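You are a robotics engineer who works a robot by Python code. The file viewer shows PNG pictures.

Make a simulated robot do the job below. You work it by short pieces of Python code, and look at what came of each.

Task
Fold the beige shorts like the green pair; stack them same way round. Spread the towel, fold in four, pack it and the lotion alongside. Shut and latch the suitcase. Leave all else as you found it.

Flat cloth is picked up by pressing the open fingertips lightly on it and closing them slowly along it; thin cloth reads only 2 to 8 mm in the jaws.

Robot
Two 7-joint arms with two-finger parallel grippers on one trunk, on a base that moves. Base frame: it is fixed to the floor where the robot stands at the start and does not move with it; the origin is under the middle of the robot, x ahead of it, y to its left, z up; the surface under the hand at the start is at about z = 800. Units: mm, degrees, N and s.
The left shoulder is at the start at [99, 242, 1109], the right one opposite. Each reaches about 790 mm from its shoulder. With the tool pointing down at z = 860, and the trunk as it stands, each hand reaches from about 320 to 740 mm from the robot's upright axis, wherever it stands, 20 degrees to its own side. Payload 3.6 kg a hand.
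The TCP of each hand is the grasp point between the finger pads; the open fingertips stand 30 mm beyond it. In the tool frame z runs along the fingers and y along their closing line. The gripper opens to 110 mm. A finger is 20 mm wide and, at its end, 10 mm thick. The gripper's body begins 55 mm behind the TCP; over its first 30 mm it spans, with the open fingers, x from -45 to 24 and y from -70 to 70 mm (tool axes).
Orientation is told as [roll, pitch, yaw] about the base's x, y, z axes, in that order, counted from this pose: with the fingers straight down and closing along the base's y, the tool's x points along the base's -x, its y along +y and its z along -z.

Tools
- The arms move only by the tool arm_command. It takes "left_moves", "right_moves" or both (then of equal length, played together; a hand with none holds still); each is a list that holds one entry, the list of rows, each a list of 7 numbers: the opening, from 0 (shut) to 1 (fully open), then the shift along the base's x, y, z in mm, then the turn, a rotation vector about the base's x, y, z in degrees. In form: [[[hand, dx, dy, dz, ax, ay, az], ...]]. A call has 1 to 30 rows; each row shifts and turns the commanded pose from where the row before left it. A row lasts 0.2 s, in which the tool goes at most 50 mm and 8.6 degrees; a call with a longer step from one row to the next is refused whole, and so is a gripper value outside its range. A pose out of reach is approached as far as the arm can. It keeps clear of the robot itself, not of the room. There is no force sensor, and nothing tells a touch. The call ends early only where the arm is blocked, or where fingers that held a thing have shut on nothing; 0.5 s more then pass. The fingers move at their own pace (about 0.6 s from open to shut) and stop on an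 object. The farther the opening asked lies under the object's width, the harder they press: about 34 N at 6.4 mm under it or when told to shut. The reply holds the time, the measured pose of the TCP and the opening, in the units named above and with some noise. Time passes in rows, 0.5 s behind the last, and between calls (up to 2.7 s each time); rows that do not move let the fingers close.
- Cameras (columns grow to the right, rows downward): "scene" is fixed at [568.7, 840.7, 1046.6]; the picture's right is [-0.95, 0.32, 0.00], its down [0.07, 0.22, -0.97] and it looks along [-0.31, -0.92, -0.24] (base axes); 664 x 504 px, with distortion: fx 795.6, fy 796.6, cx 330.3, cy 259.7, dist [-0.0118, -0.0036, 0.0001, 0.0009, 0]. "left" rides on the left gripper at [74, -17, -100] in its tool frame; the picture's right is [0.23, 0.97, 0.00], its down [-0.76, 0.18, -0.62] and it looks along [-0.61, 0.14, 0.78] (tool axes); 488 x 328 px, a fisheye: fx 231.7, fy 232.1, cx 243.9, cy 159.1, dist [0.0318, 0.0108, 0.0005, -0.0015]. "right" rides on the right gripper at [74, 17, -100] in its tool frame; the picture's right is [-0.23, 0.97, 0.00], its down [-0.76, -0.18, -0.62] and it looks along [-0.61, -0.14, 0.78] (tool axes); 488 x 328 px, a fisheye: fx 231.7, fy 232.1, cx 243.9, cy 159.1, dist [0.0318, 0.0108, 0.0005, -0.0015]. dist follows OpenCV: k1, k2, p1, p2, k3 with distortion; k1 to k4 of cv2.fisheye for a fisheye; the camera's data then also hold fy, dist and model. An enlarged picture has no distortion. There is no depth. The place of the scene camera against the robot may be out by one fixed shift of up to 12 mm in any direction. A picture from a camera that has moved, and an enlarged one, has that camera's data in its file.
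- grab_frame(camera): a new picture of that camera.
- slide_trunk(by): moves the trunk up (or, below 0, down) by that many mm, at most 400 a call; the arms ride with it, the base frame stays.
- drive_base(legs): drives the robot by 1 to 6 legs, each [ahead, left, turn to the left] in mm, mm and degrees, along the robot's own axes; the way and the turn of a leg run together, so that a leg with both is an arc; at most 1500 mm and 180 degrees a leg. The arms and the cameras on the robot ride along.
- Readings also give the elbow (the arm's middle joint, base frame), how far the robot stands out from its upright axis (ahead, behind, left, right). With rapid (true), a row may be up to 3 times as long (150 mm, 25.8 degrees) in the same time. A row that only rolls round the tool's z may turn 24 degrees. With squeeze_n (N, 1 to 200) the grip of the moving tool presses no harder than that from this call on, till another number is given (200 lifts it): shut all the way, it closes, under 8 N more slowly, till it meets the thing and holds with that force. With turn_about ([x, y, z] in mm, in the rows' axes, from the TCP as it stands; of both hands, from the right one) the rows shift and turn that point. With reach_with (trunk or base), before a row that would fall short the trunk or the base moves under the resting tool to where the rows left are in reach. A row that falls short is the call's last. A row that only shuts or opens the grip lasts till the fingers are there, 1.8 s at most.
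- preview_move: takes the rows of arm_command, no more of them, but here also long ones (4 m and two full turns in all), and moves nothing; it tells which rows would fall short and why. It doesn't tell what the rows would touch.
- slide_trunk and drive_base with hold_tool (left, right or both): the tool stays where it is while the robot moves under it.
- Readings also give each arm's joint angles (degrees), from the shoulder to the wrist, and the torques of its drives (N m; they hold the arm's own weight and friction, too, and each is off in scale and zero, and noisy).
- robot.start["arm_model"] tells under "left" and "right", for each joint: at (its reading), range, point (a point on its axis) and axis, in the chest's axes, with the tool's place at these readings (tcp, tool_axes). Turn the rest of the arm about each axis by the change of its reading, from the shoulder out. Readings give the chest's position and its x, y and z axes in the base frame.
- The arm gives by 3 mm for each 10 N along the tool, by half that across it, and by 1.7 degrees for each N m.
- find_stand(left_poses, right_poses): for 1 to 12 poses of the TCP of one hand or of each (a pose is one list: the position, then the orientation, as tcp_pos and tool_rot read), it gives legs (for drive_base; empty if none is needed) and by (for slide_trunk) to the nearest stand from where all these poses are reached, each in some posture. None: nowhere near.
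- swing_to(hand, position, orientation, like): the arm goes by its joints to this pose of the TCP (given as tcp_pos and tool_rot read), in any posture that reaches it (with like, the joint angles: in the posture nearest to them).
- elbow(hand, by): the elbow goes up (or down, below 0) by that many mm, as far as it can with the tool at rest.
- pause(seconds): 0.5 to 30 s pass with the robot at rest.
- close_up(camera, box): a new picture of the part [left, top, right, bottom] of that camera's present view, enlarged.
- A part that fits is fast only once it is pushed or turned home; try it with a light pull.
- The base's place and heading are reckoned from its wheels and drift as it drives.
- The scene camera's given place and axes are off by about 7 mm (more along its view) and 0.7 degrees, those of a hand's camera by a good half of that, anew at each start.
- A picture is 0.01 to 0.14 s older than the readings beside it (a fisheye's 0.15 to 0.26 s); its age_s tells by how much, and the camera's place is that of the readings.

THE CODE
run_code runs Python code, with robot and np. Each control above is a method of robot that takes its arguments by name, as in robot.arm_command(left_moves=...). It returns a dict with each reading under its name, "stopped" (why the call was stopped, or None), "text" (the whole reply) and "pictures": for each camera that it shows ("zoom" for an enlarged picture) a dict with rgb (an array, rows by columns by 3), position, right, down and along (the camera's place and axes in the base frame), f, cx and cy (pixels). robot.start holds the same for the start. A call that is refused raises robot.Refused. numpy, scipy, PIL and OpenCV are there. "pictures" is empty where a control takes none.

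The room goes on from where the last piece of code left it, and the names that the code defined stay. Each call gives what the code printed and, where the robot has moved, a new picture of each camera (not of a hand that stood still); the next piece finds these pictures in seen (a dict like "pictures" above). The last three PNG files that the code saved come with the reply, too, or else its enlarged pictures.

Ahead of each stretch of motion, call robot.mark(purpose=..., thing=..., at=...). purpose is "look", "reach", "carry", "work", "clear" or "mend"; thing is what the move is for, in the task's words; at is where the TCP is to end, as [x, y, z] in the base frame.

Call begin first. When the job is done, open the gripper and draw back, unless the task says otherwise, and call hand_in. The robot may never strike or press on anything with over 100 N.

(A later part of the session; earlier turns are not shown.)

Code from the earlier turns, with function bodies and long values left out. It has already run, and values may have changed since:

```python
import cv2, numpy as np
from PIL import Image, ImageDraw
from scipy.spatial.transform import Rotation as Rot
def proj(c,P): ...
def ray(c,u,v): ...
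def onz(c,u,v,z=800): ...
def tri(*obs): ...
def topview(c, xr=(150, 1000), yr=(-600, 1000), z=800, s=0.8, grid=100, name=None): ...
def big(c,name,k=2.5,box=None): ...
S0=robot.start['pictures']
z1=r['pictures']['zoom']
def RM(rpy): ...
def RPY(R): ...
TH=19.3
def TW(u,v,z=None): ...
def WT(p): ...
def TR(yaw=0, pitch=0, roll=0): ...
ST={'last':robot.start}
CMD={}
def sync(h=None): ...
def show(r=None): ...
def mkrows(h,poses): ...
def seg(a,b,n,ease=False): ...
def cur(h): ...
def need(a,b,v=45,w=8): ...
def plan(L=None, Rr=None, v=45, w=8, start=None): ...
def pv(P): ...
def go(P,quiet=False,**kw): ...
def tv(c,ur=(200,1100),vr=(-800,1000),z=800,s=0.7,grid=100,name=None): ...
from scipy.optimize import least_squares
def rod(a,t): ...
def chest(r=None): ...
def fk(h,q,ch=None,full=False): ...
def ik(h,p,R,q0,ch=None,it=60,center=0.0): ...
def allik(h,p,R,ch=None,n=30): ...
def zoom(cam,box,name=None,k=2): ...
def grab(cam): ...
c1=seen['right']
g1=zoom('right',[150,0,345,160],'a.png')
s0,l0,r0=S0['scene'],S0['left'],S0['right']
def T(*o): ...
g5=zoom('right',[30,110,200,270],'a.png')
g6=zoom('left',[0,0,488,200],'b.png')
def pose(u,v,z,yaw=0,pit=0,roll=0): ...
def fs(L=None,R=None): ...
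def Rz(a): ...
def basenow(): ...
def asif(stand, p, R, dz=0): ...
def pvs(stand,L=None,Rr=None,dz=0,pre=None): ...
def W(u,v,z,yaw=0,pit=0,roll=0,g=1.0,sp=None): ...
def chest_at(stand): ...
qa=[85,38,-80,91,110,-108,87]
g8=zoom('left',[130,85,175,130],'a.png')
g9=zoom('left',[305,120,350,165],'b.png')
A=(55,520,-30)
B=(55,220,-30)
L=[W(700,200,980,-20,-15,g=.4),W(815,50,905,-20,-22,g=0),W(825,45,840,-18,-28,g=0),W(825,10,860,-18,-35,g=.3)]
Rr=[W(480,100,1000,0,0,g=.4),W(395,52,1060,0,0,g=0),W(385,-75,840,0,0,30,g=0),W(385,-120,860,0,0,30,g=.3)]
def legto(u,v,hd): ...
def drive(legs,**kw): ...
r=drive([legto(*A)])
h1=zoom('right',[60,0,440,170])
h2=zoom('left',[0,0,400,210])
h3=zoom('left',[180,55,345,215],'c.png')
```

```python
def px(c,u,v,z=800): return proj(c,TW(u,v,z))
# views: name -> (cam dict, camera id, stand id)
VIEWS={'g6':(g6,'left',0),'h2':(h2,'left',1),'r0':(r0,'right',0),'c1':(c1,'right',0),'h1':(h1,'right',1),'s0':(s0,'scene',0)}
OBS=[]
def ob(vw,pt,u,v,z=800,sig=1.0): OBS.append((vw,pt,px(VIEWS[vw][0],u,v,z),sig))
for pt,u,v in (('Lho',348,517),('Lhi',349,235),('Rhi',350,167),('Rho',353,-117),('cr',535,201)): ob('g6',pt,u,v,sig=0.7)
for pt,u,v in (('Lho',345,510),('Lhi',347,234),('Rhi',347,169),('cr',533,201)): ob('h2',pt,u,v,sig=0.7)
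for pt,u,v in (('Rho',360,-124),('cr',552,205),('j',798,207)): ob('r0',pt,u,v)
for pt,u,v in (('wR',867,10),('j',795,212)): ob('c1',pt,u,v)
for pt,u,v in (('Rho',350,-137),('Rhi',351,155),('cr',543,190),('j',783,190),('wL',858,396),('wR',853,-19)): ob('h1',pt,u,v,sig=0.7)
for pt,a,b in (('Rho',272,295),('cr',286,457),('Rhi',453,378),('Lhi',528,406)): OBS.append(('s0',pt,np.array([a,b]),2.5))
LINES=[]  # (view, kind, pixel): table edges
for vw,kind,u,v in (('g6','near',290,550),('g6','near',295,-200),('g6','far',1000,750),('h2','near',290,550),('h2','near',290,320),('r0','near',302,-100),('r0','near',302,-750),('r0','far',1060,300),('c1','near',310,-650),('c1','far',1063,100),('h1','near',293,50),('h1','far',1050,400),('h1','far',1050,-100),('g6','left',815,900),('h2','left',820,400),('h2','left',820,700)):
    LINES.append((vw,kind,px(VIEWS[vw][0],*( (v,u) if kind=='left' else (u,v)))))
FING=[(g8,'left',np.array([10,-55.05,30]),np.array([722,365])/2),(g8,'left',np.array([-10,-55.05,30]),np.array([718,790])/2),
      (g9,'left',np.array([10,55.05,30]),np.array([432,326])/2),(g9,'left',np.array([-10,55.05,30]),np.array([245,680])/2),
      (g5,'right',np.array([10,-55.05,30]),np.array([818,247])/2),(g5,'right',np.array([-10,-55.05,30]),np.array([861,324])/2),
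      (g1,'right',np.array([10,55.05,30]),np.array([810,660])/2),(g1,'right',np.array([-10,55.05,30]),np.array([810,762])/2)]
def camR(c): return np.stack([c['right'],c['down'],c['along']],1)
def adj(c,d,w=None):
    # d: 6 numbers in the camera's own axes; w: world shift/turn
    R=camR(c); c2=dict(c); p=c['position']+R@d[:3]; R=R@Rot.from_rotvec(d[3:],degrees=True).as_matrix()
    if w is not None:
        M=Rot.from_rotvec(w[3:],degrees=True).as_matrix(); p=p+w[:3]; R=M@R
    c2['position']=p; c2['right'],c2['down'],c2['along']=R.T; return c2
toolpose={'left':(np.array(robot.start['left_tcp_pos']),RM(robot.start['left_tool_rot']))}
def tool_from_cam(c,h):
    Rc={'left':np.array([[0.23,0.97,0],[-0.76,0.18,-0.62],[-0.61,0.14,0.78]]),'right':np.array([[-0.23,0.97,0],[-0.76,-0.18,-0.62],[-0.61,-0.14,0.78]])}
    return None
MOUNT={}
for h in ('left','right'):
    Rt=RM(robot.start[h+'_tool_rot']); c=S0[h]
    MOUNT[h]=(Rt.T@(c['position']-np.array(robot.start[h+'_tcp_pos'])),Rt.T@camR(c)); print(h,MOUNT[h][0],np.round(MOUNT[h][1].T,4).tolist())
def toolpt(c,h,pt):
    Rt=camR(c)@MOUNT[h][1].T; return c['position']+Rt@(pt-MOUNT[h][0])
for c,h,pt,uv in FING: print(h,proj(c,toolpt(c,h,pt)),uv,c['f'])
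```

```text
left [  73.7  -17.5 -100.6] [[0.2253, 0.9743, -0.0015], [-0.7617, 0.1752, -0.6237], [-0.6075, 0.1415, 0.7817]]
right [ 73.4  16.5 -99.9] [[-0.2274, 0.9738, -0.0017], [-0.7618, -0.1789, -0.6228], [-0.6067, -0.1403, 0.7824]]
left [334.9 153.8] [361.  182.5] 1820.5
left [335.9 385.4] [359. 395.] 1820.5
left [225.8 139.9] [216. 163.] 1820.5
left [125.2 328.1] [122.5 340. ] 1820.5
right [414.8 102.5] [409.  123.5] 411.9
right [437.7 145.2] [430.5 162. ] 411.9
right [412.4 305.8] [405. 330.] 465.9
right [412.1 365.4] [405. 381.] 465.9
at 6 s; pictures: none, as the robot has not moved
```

```python
def solveBA(verbose=True):
    names=sorted({o[1] for o in OBS}); vws=list(VIEWS); nst=max(v[2] for v in VIEWS.values())
    P0=[]
    for n in names:
        o=[o for o in OBS if o[1]==n][0]; P0.append(onz(VIEWS[o[0]][0],*o[2],PZ.get(n,802)))
    def unpack(x):
        i=0; D={}
        for k in ('left','right','scene'): D[k]=x[i:i+6]; i+=6
        D['st']=np.vstack([np.zeros(3),x[i:i+3*nst].reshape(-1,3)]); i+=3*nst
        D['vw']={k:x[i+6*j:i+6*j+6] for j,k in enumerate(vws)}; i+=6*len(vws)
        D['P']={k:x[i+3*j:i+3*j+3] for j,k in enumerate(names)}; i+=3*len(names)
        D['zt'],D['zc'],D['near'],D['far'],D['leftv'],D['ang'],D['pw'],D['pz']=x[i:i+8]; return D
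    def cam(D,vw):
        c,h,s=VIEWS[vw]; d=D['st'][s]
        return adj(c,D[h],D['vw'][vw]+np.array([d[0],d[1],0,0,0,d[2]]))
    def res(x):
        D=unpack(x); r=[]; C={k:cam(D,k) for k in vws}
        for vw,pt,uv,s in OBS: r+=list((proj(C[vw],D['P'][pt])-uv)/s)
        for vw,kind,uv in LINES:
            p=WT(Rz(-D['ang'])@onz(C[vw],*uv,D['zt'])); r.append((p[1]-D['leftv'])/3 if kind=='left' else (p[0]-D[kind])/(2 if kind=='near' else 7))
        for c,h,pt,uv in FING:
            q=np.array([np.sign(pt[0])*D['pw'],pt[1],D['pz']]); r+=list((proj(adj(c,D[h]),toolpt(c,h,q))-uv)/c['f']*160/0.6)
        for k in ('left','right'): r+=list(D[k]/[3,3,4,.4,.4,.4])
        r+=list(D['scene']/[9,9,12,.6,.6,.6]); r+=list((D['st'][1:]/[6,6,.4]).ravel())
        for k in vws: r+=list(D['vw'][k]/([2,2,2,.2,.2,.2] if VIEWS[k][1]!='scene' else [.1,.1,.1,.01,.01,.01]))
        for n in names:
            if n not in PZ: r.append((D['P'][n][2]-D['zc'])/(4 if n in('wL','wR') else 1.5))
        r+=[(D['zc']-D['zt']-3)/2,(D['zt']-800)/4,(D['pw']-9.7)/.5,(D['pz']-30)/1]
        return np.array(r)
    x0=np.r_[np.zeros(18+3*nst+6*len(vws)),np.ravel(P0),800,803,297,1030,817,0,9.7,30]
    s=least_squares(res,x0,loss='soft_l1',f_scale=2); D=unpack(s.x)
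    if verbose:
        print('cost',s.cost,len(s.fun))
        for k in ('left','right','scene'): print(k,np.round(D[k],2).tolist())
        print('st',D['st'].round(2).tolist()); print({k:round(D[k],2) for k in ('zt','zc','near','far','leftv','ang','pw','pz')})
        for n in names: print(n,WT(D['P'][n]))
        for k in vws: print(k,D['vw'][k].round(2).tolist())
    return D
PZ={}
BA=solveBA()
```

```text
cost 24.219599226951868 149
left [-0.19, -1.66, -3.62, -0.37, -0.13, -0.19]
right [2.54, -4.52, 0.57, 0.75, -0.1, -0.13]
scene [4.61, -5.95, 17.76, 0.1, -1.04, -0.63]
st [[0.0, 0.0, 0.0], [1.99, 6.22, 0.27]]
{'zt': np.float64(799.84), 'zc': np.float64(803.15), 'near': np.float64(295.19), 'far': np.float64(1032.58), 'leftv': np.float64(823.73), 'ang': np.float64(0.41), 'pw': np.float64(9.37), 'pz': np.float64(29.71)}
Lhi [351.1 236.  802.7]
Lho [348.8 515.3 803.7]
Rhi [352.  166.4 802. ]
Rho [ 354.3 -117.6  804. ]
cr [540.3 201.8 803.3]
j [774.8 203.6 803.1]
wL [846.2 405.  803.1]
wR [840.2   3.8 805.6]
g6 [2.06, 1.81, 1.55, 0.1, -0.19, -0.02]
h2 [0.25, 0.99, 0.66, -0.03, -0.02, 0.02]
r0 [0.13, -0.83, -0.46, -0.04, -0.01, 0.1]
c1 [-2.06, -1.14, -0.88, -0.22, 0.22, -0.03]
h1 [-0.03, -0.35, -0.94, 0.02, 0.0, 0.04]
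s0 [-0.0, -0.0, 0.0, 0.0, 0.0, 0.0]
at 6 s; pictures: none, as the robot has not moved
```

```python
def fix(c,h): return adj(c,BA[h])
tv(fix(h1,'right'),z=803,ur=(300,900),vr=(-200,600),s=1.4,grid=50,name='a.png')
tv(fix(h2,'left'),z=803,ur=(300,900),vr=(100,900),s=1.4,grid=50,name='b.png')
ch=chest()
for pit in (-10,-15,-20,-25):
    print(pit,ik('left',TW(818,372,828),TR(-15,pit),qa,ch,center=.3))
```

```text
-10 (array([ 93.4,   1.2, -58.2,   2. ,  78.5, -84.7,  40.7]), np.float64(14.195959303232277), array([ 319.4,  651.6, 1073.9]))
-15 (array([ 89.1,   8.7, -63.7,  20.1,  81.1, -85.1,  50.3]), np.float64(0.012662643704565784), array([ 322.5,  691.3, 1048.3]))
-20 (array([ 85.4,  16.2, -66. ,  37.6,  78.1, -84.7,  59.9]), np.float64(8.620199392480911e-05), array([ 320.1,  732.6, 1029.3]))
-25 (array([ 83.2,  20.2, -67. ,  47.1,  73.2, -82.2,  65.1]), np.float64(1.091451784818161e-05), array([ 315.9,  754.6, 1018.9]))
at 6 s; pictures: a.png, b.png
```

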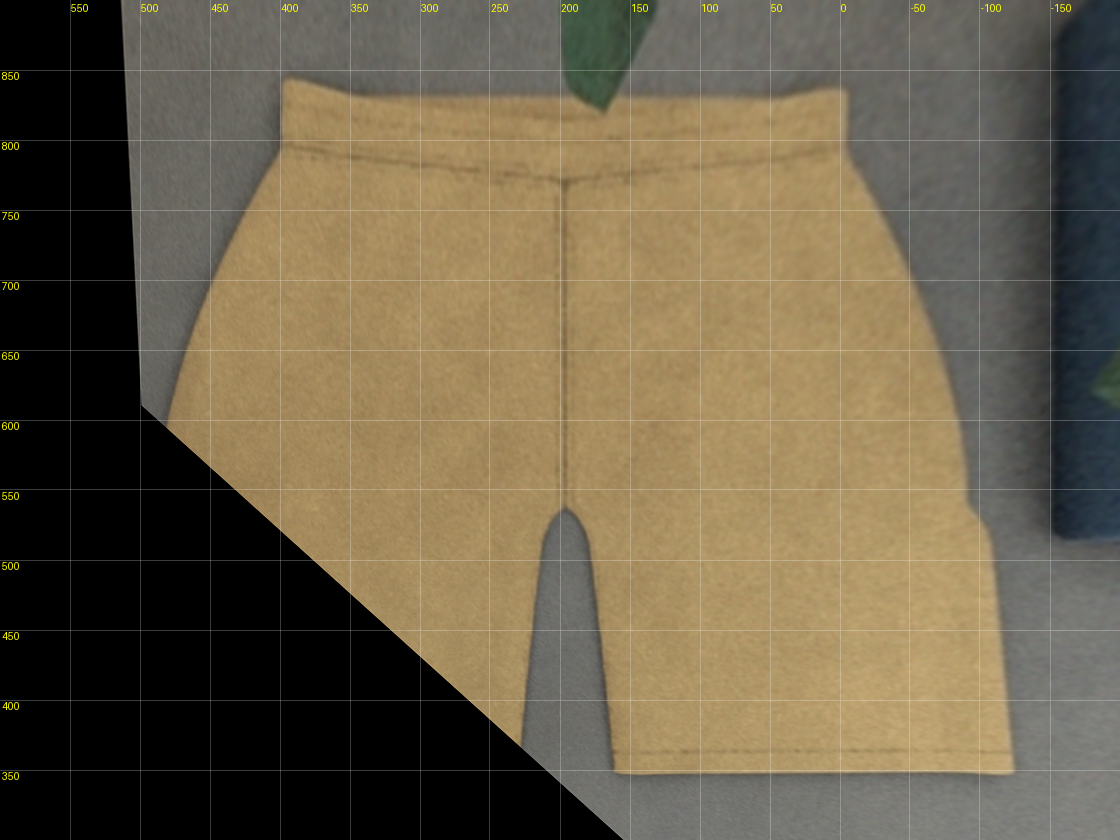

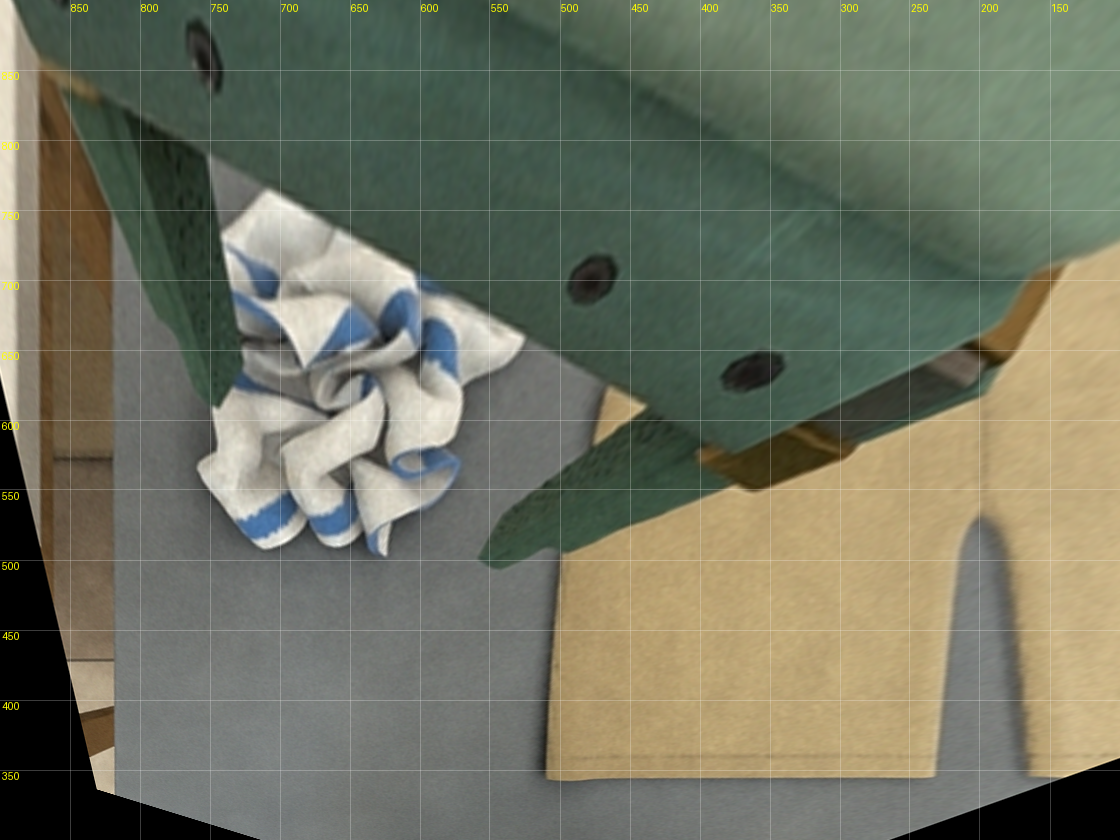

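```python
zoom('scene',[350,330,560,440],'a.png',1.5)
zoom('scene',[220,270,340,350],'b.png',1.5)
zoom('right',[300,20,430,110],'c.png',2);
```

```text
at 6 s; pictures: a.png, b.png, c.png
```

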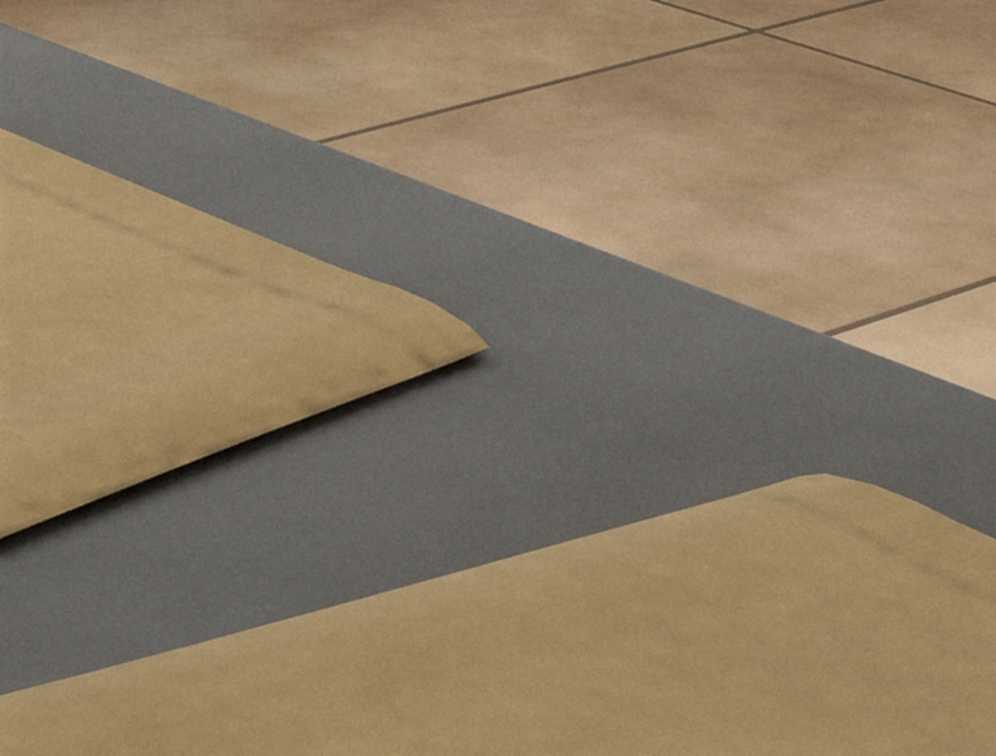

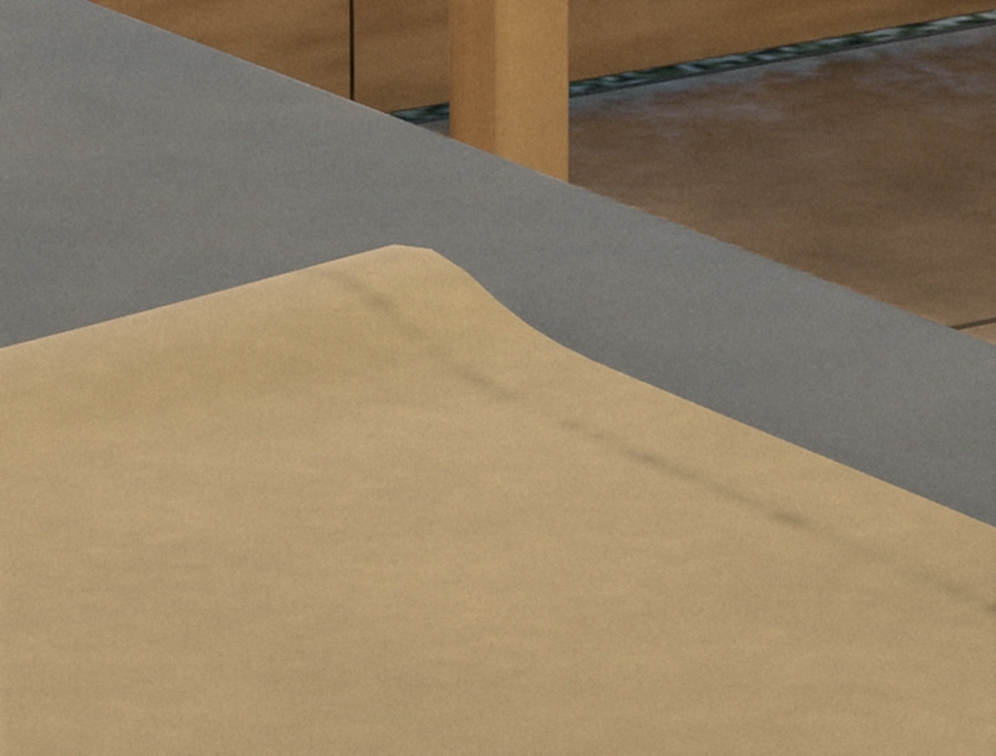

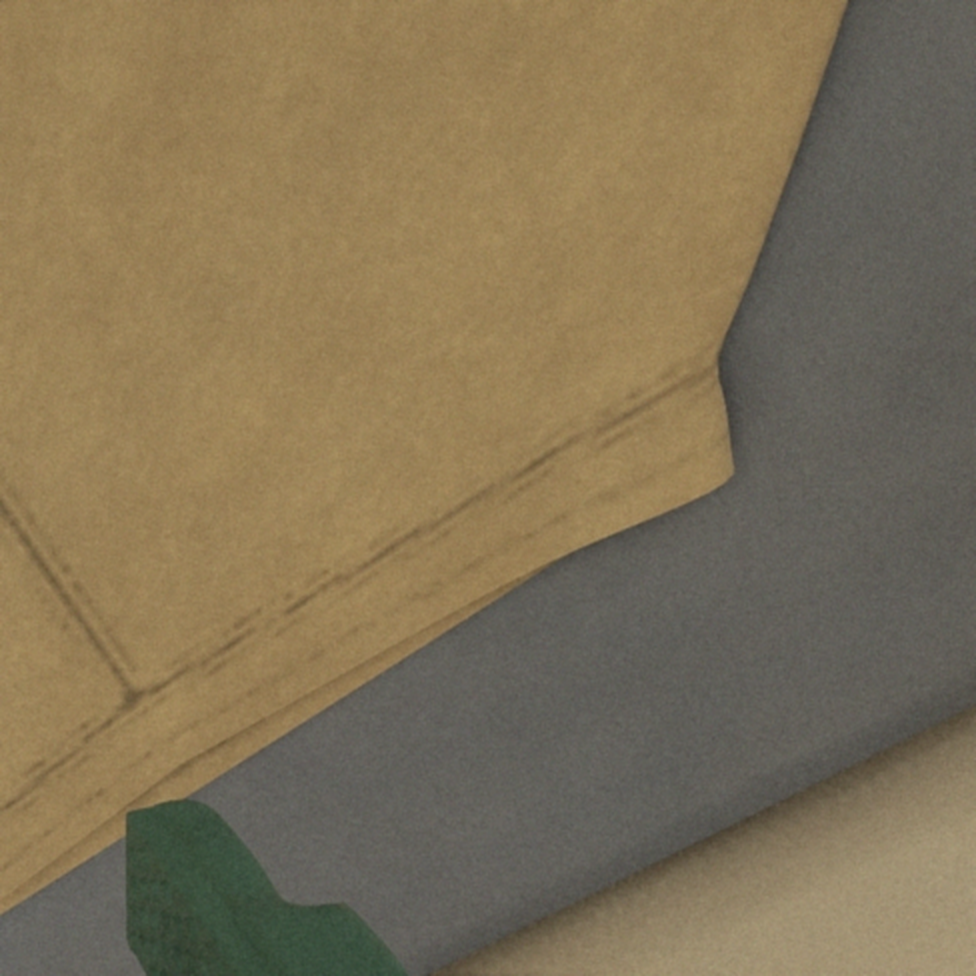

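```python
def Wt(u,v,z,yaw=0,pit=0,roll=0,g=1.0,sp=None):
    # u,v,z: middle of the fingertips' end
    R=TR(yaw,pit,roll); w=(TW(u,v,z)-30*R[:,2],R,g)
    return w+(sp,) if sp else w
def tip(h,meas=False):
    if meas: return WT(np.array(ST['last'][h+'_tcp_pos'])+30*RM(ST['last'][h+'_tool_rot'])[:,2])
    return WT(CMD[h]['p']+30*CMD[h]['R'][:,2])
def pw(L=None,Rr=None):
    r=robot.preview_move(**{k+'_moves':[mkrows(k,[w[:3] for w in x])] for k,x in (('left',L),('right',Rr)) if x}); print(r['text'])
D=270
L=[Wt(680,540,930,-22,-12,g=.45),Wt(805,373,850,-12,-24,g=.45),Wt(805,373,803,-12,-24,g=.45),Wt(802,350,803,-12,-24,g=0),Wt(802,345,840,-10,-27,g=0),Wt(800,330,865,-8,-30,g=0),Wt(803,55+D,845,-4,-35,g=0),Wt(805,46+D,822,0,-38,g=0),Wt(805,0+D,835,0,-42,g=.3)]
Rr=[Wt(440,370,960,-10,-3,g=.45),Wt(385,483,850,5,0,g=.45),Wt(385,483,803,5,0,g=.45),Wt(385,460,803,5,0,g=0),Wt(395,410,950,0,0,g=0),Wt(410,330,1040,-5,0,g=0),Wt(395,-20+D,950,-10,0,10,g=0),Wt(385,-64+D,822,-12,0,20,g=0),Wt(385,-115+D,840,-15,0,20,g=.3)]
pw(L,Rr)
q=np.array(ST['last']['left_joint angles']); q1=ik('left',*L[1][:2],qa,center=.3)[0]; print(q1)
for t in np.linspace(0,1,9): print(WT(fk('left',q+(q1-q)*t)[0]))
```

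```text
every row is in reach
[ 87.3  25.6 -70.4  60.8  81.3 -94.   79.6]
[500.5 664.4 957.5]
[560.  649.5 946.8]
[613.8 632.2 928.4]
[660.4 606.6 904.6]
[699.  570.2 880.1]
[729.8 524.7 860.6]
[754.3 474.1 850.9]
[774.8 423.2 855.2]
[793.1 375.5 877.4]
at 6 s; pictures: scene
```

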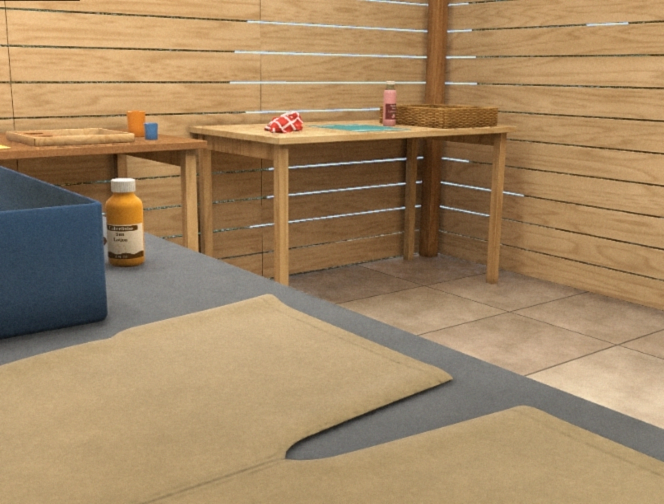

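```python
def smooth(P,it=1):
    for k,x in P.items():
        for _ in range(it):
            pts=np.array([CMD[k]['p']]+[w[0] for w in x]); q=pts.copy(); q[1:-1]=0.25*pts[:-2]+0.5*pts[1:-1]+0.25*pts[2:]
            x=[(q[i+1],w[1],w[2]) for i,w in enumerate(x)]
        P[k]=x
    return P
L=[Wt(680,540,935,-22,-12,g=.6),Wt(795,385,875,-14,-22,g=.45),Wt(805,373,835,-12,-24,g=.45,sp=22)]
Rr=[Wt(450,350,990,-15,-4,g=.6),Wt(390,470,880,3,0,g=.45),Wt(385,483,835,5,0,g=.45,sp=22)]
P=smooth(plan(L,Rr)); r=pv(P)
if 'every row is in reach' in r['text']:
    robot.mark(purpose='reach',thing='beige shorts',at=Wt(805,373,801,-12,-24)[0].tolist())
    r=go(P); print(r['text'])
```

```text
14 rows: left hand would fall short: row 11, 12, 13, 14 (row 11: joint 1, 2 at its end (1 is at the shoulder); short by 18.0 mm and 1.0 degrees; another posture of the arm reaches the last pose; with reach_with the robot looks for a place from which the rows are in reach)
at 6 s; pictures: scene
```

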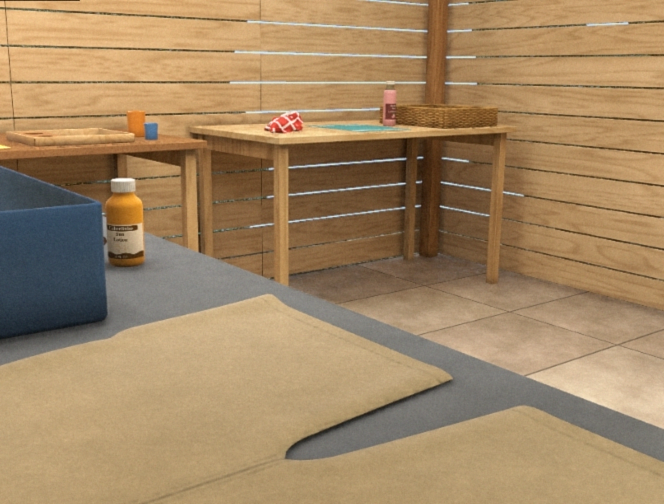

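```python
w=Wt(770,420,945,-16,-20,g=1)
q=np.array(ST['last']['left_joint angles']); q1,e,el=ik('left',*w[:2],[95,30,-75,65,90,-100,80],center=.1); print(q1,e,WT(el))
for t in np.linspace(0,1,11):
    p,R=fk('left',q+(q1-q)*t); print(WT(p+30*R[:,2]), WT(p+30*R[:,2]+60*R[:,1])[2], WT(p+30*R[:,2]-60*R[:,1])[2])
print('towel peak',T((fix(h3,'left'),597/2,630/2),(fix(z1,'left'),481,256)))
print('towel corner near',T((fix(h3,'left'),200/2,222/2),(fix(z1,'left'),362,89)))
```

```text
[  98.6   37.7  -75.    77.8  102.8 -108.2   86.2] 8.482322716054549e-06 [ 569.3  694.5 1097.8]
[500.3 664.4 927.5] 927.209793462016 927.7777190179588
[537.8 652.8 923.6] 918.7653413968826 928.4273788800681
[572.9 639.4 917.3] 908.323639935787 926.275540225025
[605.3 622.2 909.4] 897.0841377219547 921.6941781370833
[634.9 600.1 901.3] 886.8050205046214 915.8779195558269
[661.8 573.4 894.9] 879.4353087529137 910.433936432036
[686.3 543.  891.9] 876.8377241164701 907.0388237743846
[708.7 510.6 894. ] 880.6644324825497 907.2629803434022
[729.7 478.1 902.5] 892.3804434064032 912.5886974810549
[750.1 447.4 919. ] 913.3673175900672 924.5675511648731
[770. 420. 945.] 945.0026247550221 945.0006112983191
towel peak (array([586.4, 684. , 878.8]), [9.9, 9.9])
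towel corner near (array([502.6, 625.4, 803.9]), [0.6, 0.6])
at 6 s; pictures: none, as the robot has not moved
```

```python
def swing(h,w,like):
    r=robot.swing_to(hand=h,position=[float(x) for x in w[0]],orientation=[float(x) for x in RPY(w[1])],like=[float(x) for x in like]); ST['last']=r
    CMD[h]={'p':w[0].copy(),'R':w[1].copy(),'g':CMD[h]['g']}
    if r['stopped']: print(r['text']); sync(h)
    show(r); return r
w=Wt(760,430,985,-16,-20,g=1)
q1,e,el=ik('left',*w[:2],[95,35,-72,75,100,-105,85],center=.1); print(q1,e)
robot.mark(purpose='reach',thing='beige shorts',at=Wt(805,373,801,-12,-24)[0].tolist())
swing('left',w,q1)
L=[Wt(780,405,930,-15,-21,g=.7),Wt(798,382,875,-13,-23,g=.45),Wt(805,373,835,-12,-24,g=.45,sp=22)]
Rr=[Wt(450,350,990,-15,-4,g=.6),Wt(390,470,880,3,0,g=.45),Wt(385,483,835,5,0,g=.45,sp=22)]
P=smooth(plan(L,Rr)); r=pv(P)
if 'every row is in reach' in r['text']:
    r=go(P); print(r['text'])
```

```text
[ 104.    39.7  -76.5   80.7  109.3 -112.7   89.4] 1.1747987130594142e-05
t 8.9 stopped None base [-123.2, 509.9, -10.6] trunk [-227.0, 536.0]
  left uvz [ 750.7  432.7 1012.7] rpy(table) [  0.2 -19.8 -16. ] open 110.1 cmd [ 750.1  432.8 1013.2] q [ 104.   39.  -76.   80.  109. -113.   90.] elb [ 568.8  704.6 1121.8]
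  right uvz [ 550.6  152.  1129.8] rpy(table) [  0.2 -10.1 -29.6] open 110.1 cmd [ 550.   151.2 1129.5] q [ 134.    8. -107.   57. -101.  110. -170.] elb [ 242.5  111.2 1263.9]
13 rows: every row is in reach
t 12.0 stopped None base [-123.2, 509.9, -10.6] trunk [-227.0, 536.0]
  left uvz [792.9 375.2 862.4] rpy(table) [ -0.1 -24.  -11.9] open 50.1 cmd [793.1 375.5 862.4] q [ 89.  26. -78.  60.  83. -89.  80.] elb [ 560.5  635.4 1046.1]
  right uvz [385.8 483.6 865.5] rpy(table) [-0.2 -0.1  4.9] open 50.1 cmd [385. 483. 865.] q [ 111.  -16. -105.   99. -110.   86. -127.] elb [ 323.2  215.2 1142. ]
t: 12.0
left_tcp_pos: [624.3, 616.2, 862.4]
left_tool_rot: [-0.1, -24.0, 7.4]
left_opening: 50.1
left_joint angles: [89.2, 26.1, -77.5, 60.4, 83.2, -88.8, 79.8]
left_joint torques: [11.74, 1.63, 7.47, 1.52, 0.05, 0.17, 0.1]
left_elbow: [319.0, 785.0, 1046.1]
right_tcp_pos: [204.3, 583.9, 865.5]
right_tool_rot: [-0.2, -0.1, 24.2]
right_opening: 50.1
right_joint angles: [110.7, -15.9, -104.8, 99.1, -110.1, 86.0, -126.6]
right_joint torques: [13.07, 1.82, 6.68, 0.6, 0.04, -0.19, -0.02]
right_elbow: [233.9, 309.9, 1142.0]
left joints allow a turn about the tool's z of: [250.0, -90.0]
right joints allow a turn about the tool's z of: [330.0, -40.0]
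trunk travel left (down, up): [-227.0, 536.0]
robot x, y, heading: [-123.2, 509.9, -10.6]
stands out: [750.0, 280.0, 430.0, 310.0]
chest position: [-45.8, 493.5, 1112.9]
chest axes: [[0.9583, -0.1799, -0.2221], [0.1845, 0.9828, -0.0001], [0.2183, -0.0409, 0.975]]
at 12 s; pictures: scene, right, left
```

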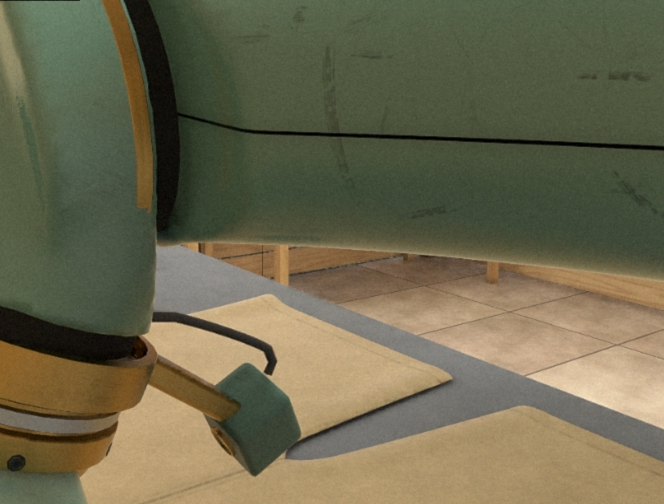

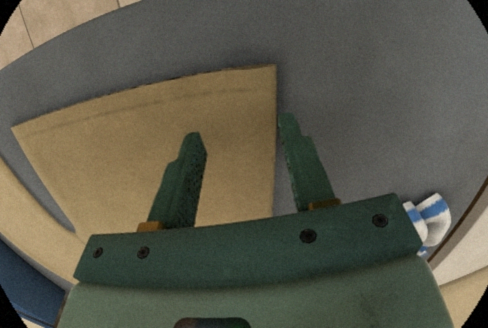

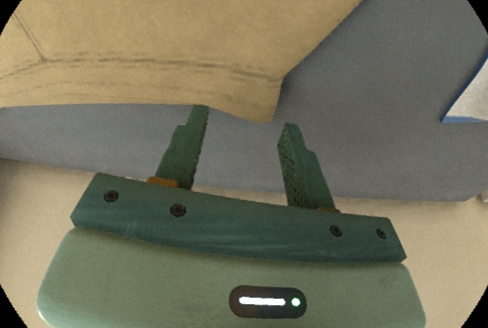

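```python
def foot(w,op):
    p,R=w[0],w[1]; out=[]
    for s in (-1,1):
        out.append([p+R@np.array([x,s*(op/2+y),30]) for x,y in ((-10,0),(10,0),(10,10),(-10,10),(-10,0))])
    return out
def overlay(c,polys,name,k=2,col=(255,0,0)):
    I=Image.fromarray(c['rgb']); I=I.resize((int(I.width*k),int(I.height*k)),Image.LANCZOS); Dd=ImageDraw.Draw(I)
    for pl in polys:
        pl=np.array(pl); pp=np.vstack([np.linspace(pl[i],pl[i+1],8) for i in range(len(pl)-1)])
        Dd.line([tuple((x+0.5)*k) for x in proj(c,pp)],fill=col,width=2)
    I.save(name)
a=fix(zoom('left',[140,30,350,190]),'left'); b=fix(zoom('right',[140,30,350,190]),'right')
overlay(a,foot(Wt(805,373,803,-12,-24),50),'a.png'); overlay(b,foot(Wt(385,483,803,5,0),50),'b.png')
I1=tv(a,z=806,ur=(700,900),vr=(280,480),s=2.5,grid=20); I2=tv(b,z=806,ur=(300,500),vr=(380,580),s=2.5,grid=20)
I=Image.new('RGB',(1010,500)); I.paste(I1,(0,0)); I.paste(I2,(510,0)); I.save('c.png')
```

```text
at 12 s; pictures: a.png, b.png, c.png
```

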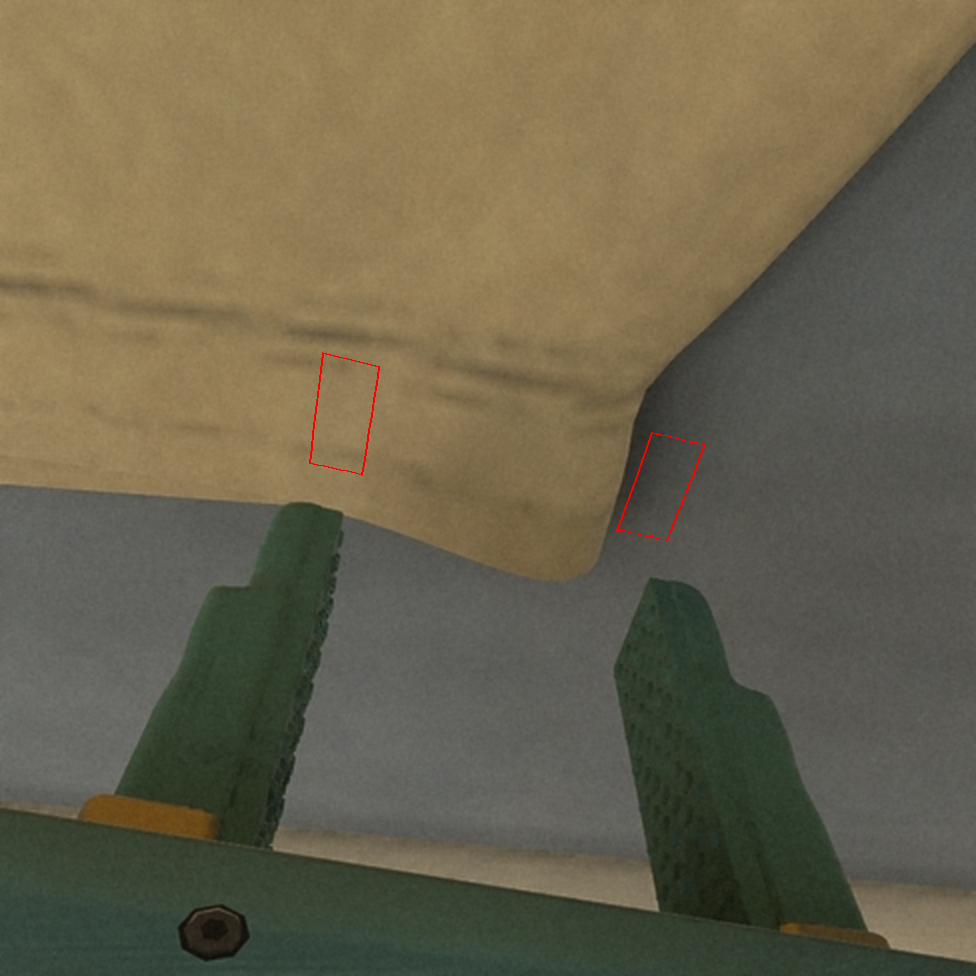

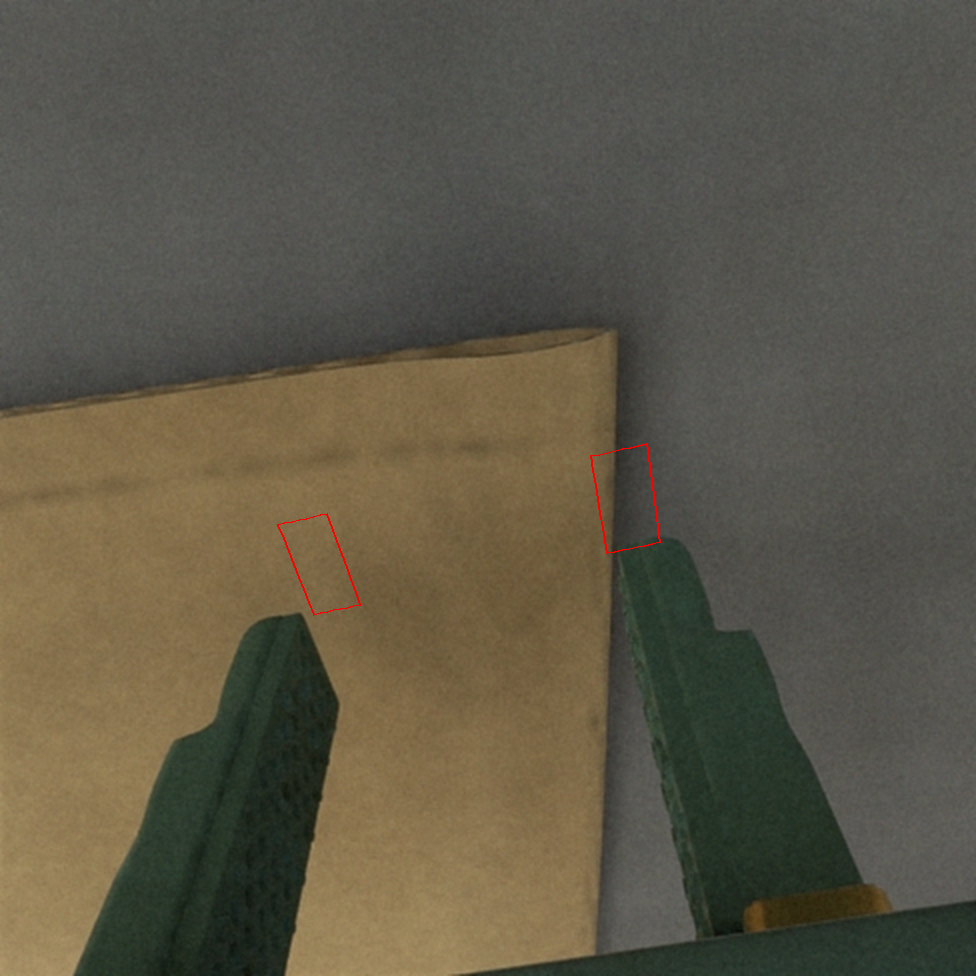

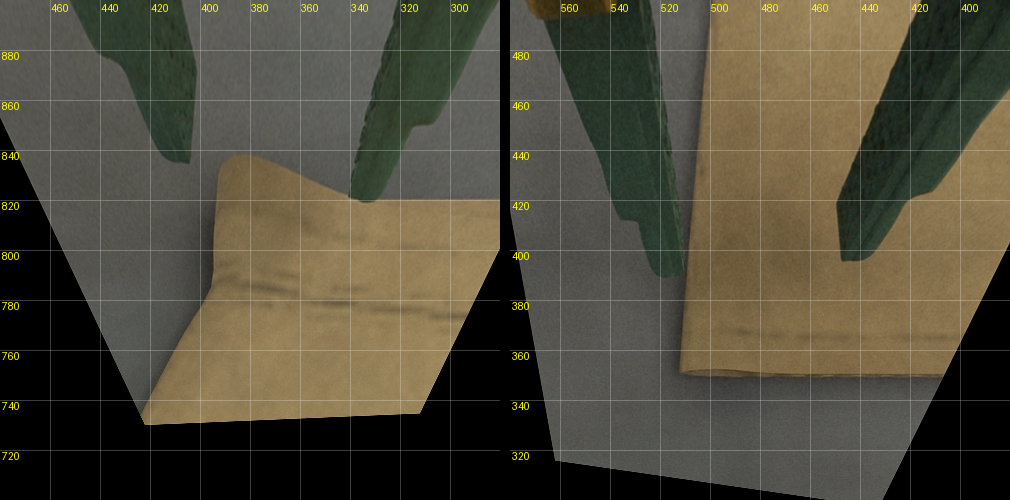

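```python
def force(h,r0_,r1_=None):
    r1_=r1_ or ST['last']
    p,R,pts,axs=fk(h,r1_[h+'_joint angles'],chest(r1_),True); p=p+30*R[:,2]
    J=np.cross(axs,p-pts)/1000.
    d=np.array(r1_[h+'_joint torques'])-np.array(r0_[h+'_joint torques'])
    F=np.linalg.lstsq(J,-d,rcond=None)[0]
    return WT(F), d.round(2).tolist()
free=ST['last']
L=[Wt(803,374,812,-12,-24,g=.45,sp=12),Wt(803,374,804,-12,-24,g=.45,sp=4)]
Rr=[Wt(385,488,808,1,0,g=.45,sp=14),Wt(385,488,800,1,0,g=.45,sp=4)]
r=go(plan(L,Rr))
for h in ('left','right'): print(h,'tip',tip(h,True),'cmd',tip(h),'F',force(h,free))
```

```text
t 13.1 stopped None base [-123.2, 509.9, -10.6] trunk [-227.0, 536.0]
  left uvz [790.4 376.4 833.2] rpy(table) [ -0.2 -24.1 -11.9] open 49.8 cmd [791.1 376.5 831.4] q [ 86.  26. -78.  59.  80. -85.  79.] elb [ 557.1  634.6 1032. ]
  right uvz [385.2 488.9 834.4] rpy(table) [-0.5  0.   1.2] open 50.1 cmd [385. 488. 830.] q [ 107.  -18. -108.   97. -112.   84. -122.] elb [ 326.4  223.9 1121. ]
left tip [802.4 373.8 805.8] cmd [803. 374. 804.] F (array([0.7, 0.1, 2.8]), [-1.85, -0.36, -1.04, 0.04, 0.27, 0.0, -0.04])
right tip [385.2 488.6 804.4] cmd [385. 488. 800.] F (array([-0.3, -2. ,  9.3]), [-1.44, -1.67, -2.53, -0.02, 0.1, -0.18, -0.07])
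at 13 s; pictures: scene, right, left
```

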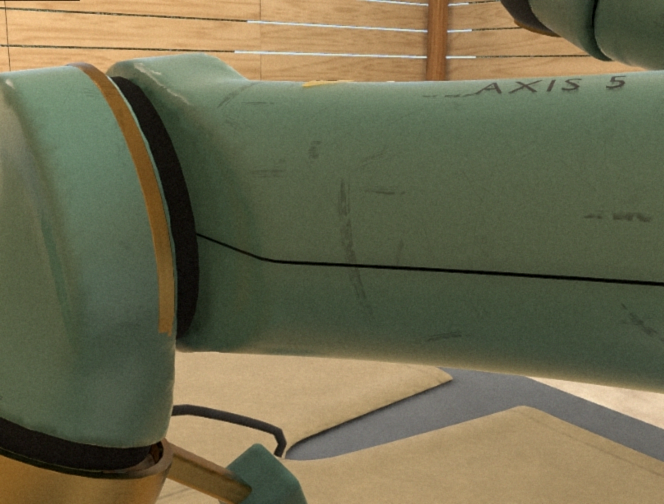

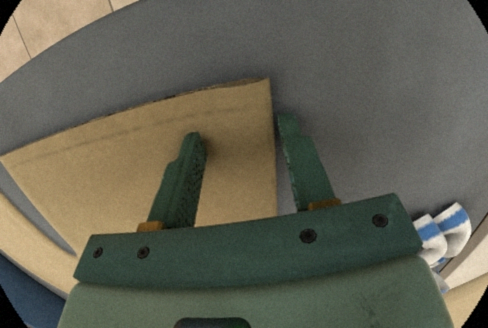

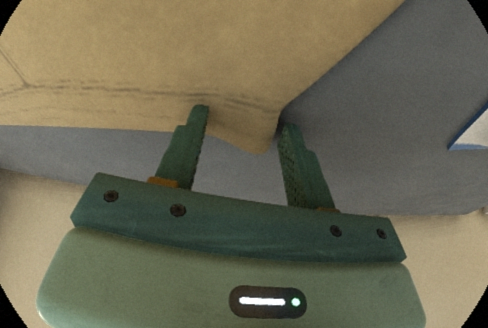

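```python
def pinch_rows(h,shift,dz=0,n=6,g_end=0.0):
    p,R,g=cur(h); out=[]
    for i in range(1,n+1):
        t=i/n; gi=g+(0.09-g)*t
        out.append((p+R[:,1]*shift*t+np.array([0,0,dz*min(1,2*t)]),R,gi))
    out+= [(out[-1][0],R,g_end)]*2
    return out
robot.mark(purpose='work',thing='beige shorts',at=CMD['left']['p'].tolist())
r=go({'left':pinch_rows('left',-21,-1),'right':pinch_rows('right',-21,0.5)})
for h in ('left','right'): print(h,'tip',tip(h,True),'cmd',tip(h),'F',force(h,free))
zoom('left',[170,60,320,190],'a.png'); zoom('right',[170,60,320,190],'b.png');
```

```text
t 15.0 stopped None base [-123.2, 509.9, -10.6] trunk [-227.0, 536.0]
  left uvz [785.4 356.6 833.3] rpy(table) [  0.  -24.4 -12. ] open 4.8 cmd [786.7 356.  830.4] q [ 87.  22. -78.  56.  79. -85.  79.] elb [ 553.1  614.8 1032. ]
  right uvz [384.9 468.9 834.8] rpy(table) [ 0.1 -0.4  1.2] open 3.9 cmd [385.4 467.  830.5] q [ 108.  -14. -109.  100. -113.   82. -122.] elb [ 323.   202.6 1123.8]
left tip [797.5 354.  806. ] cmd [798.6 353.5 803. ] F (array([0.5, 0.7, 3.2]), [-1.69, -0.74, -1.54, 0.03, 0.35, 0.06, 0.01])
right tip [385.1 469.  804.8] cmd [385.4 467.  800.5] F (array([ 1.4,  0.4, 12. ]), [-2.43, -1.07, -4.1, 0.7, 0.18, 0.29, -0.02])
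at 15 s; pictures: scene, right, left, a.png, b.png
```

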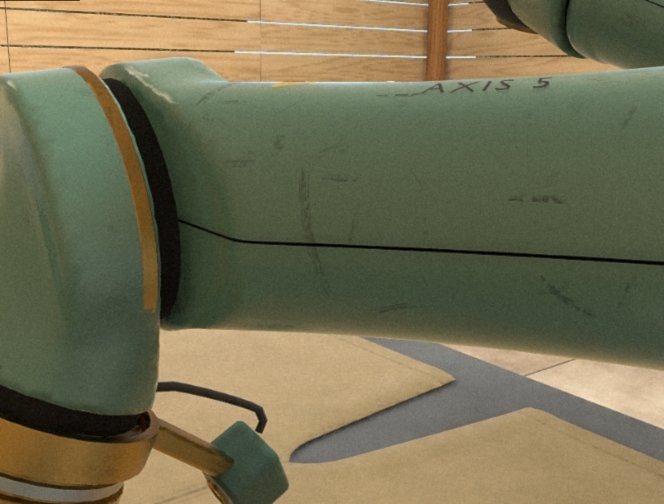

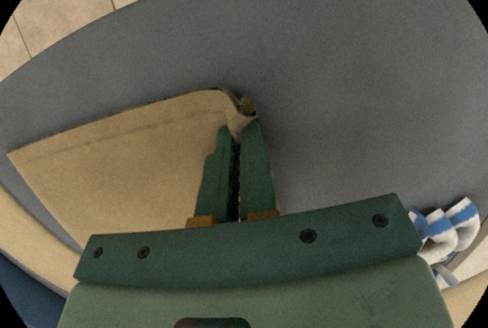

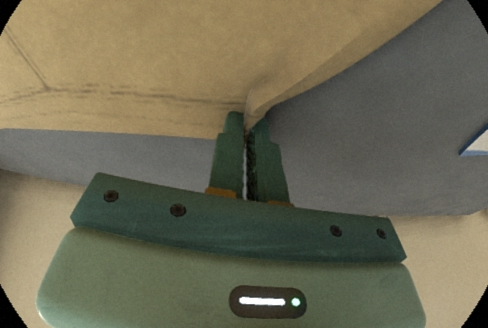

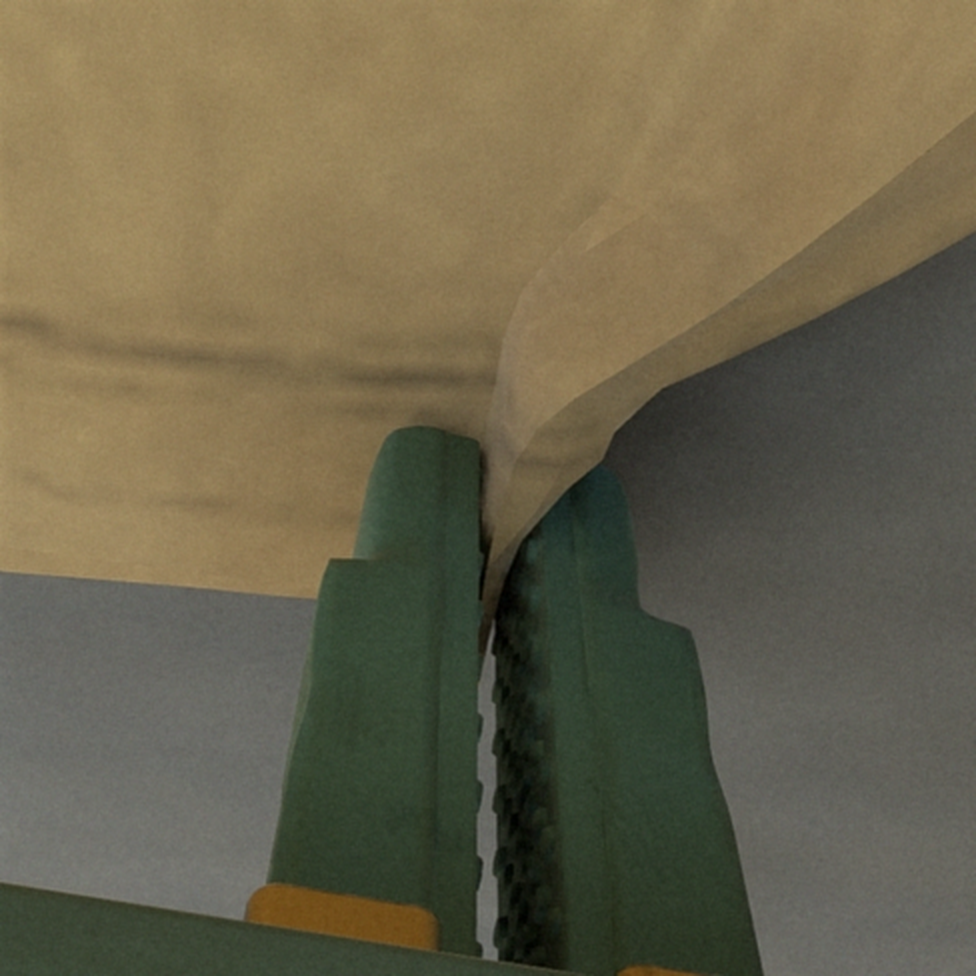

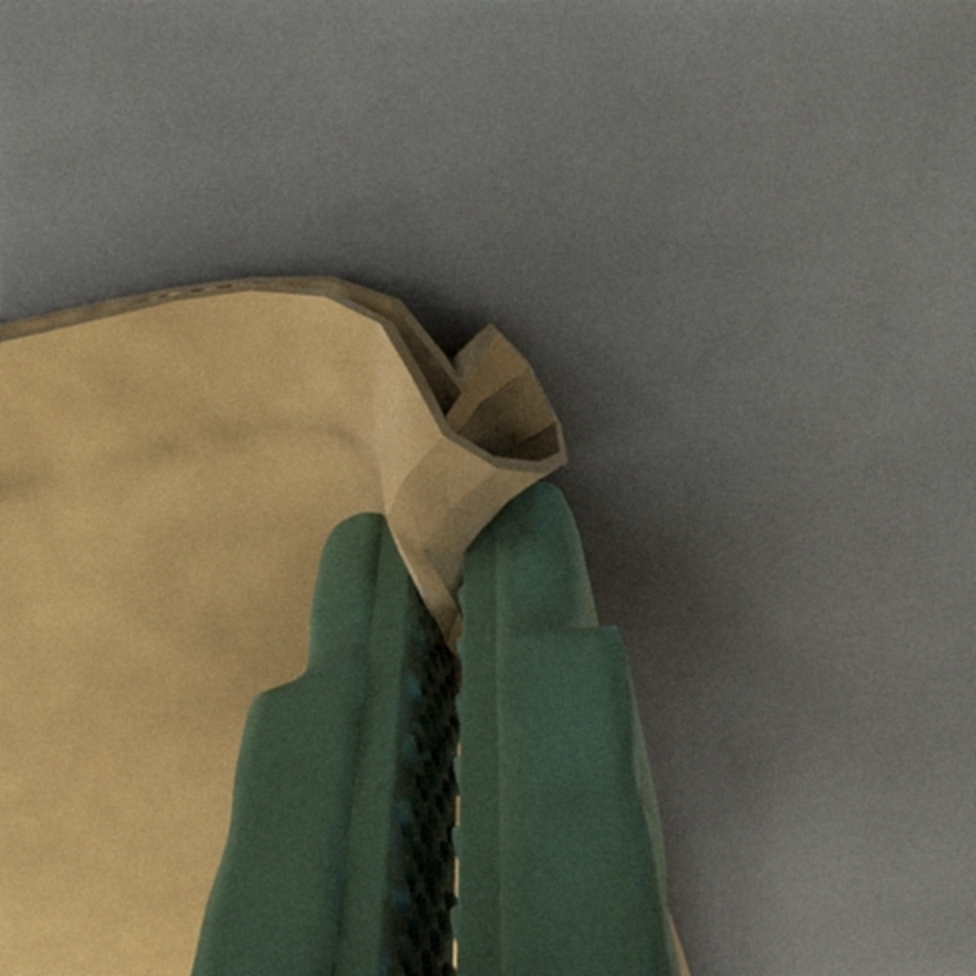

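```python
L=[Wt(798,351,818,-11,-25,g=0,sp=14),Wt(797,344,842,-10,-27,g=0,sp=30),Wt(796,332,866,-8,-30,g=0,sp=30)]
Rr=[Wt(387,460,845,1,0,g=0,sp=22),Wt(397,415,950,0,0,g=0,sp=35),Wt(410,332,1040,-5,0,g=0,sp=35)]
P=smooth(plan(L,Rr)); r=pv(P)
if 'every row is in reach' in r['text']:
    robot.mark(purpose='work',thing='beige shorts',at=Wt(800,46,822,0,-38)[0].tolist())
    r=go(P)
    a=zoom('left',[0,0,488,200],'a.png'); b=zoom('right',[0,0,488,200],'b.png')
```

```text
11 rows: every row is in reach
t 18.3 stopped None base [-123.2, 509.9, -10.6] trunk [-227.0, 536.0]
  left uvz [780.4 334.1 891.6] rpy(table) [ -0.1 -30.   -8. ] open 4.8 cmd [781.1 334.1 892. ] q [ 92.  21. -80.  61.  79. -92.  91.] elb [ 556.8  607.  1058.8]
  right uvz [ 409.6  333.1 1070.4] rpy(table) [ 0.2  0.1 -4.8] open 3.9 cmd [ 410.  332. 1070.] q [ 133.   11.  -94.  101.  -94.  105. -150.] elb [ 235.3  100.7 1263.2]
at 20 s; pictures: scene, right, left, a.png, b.png
```

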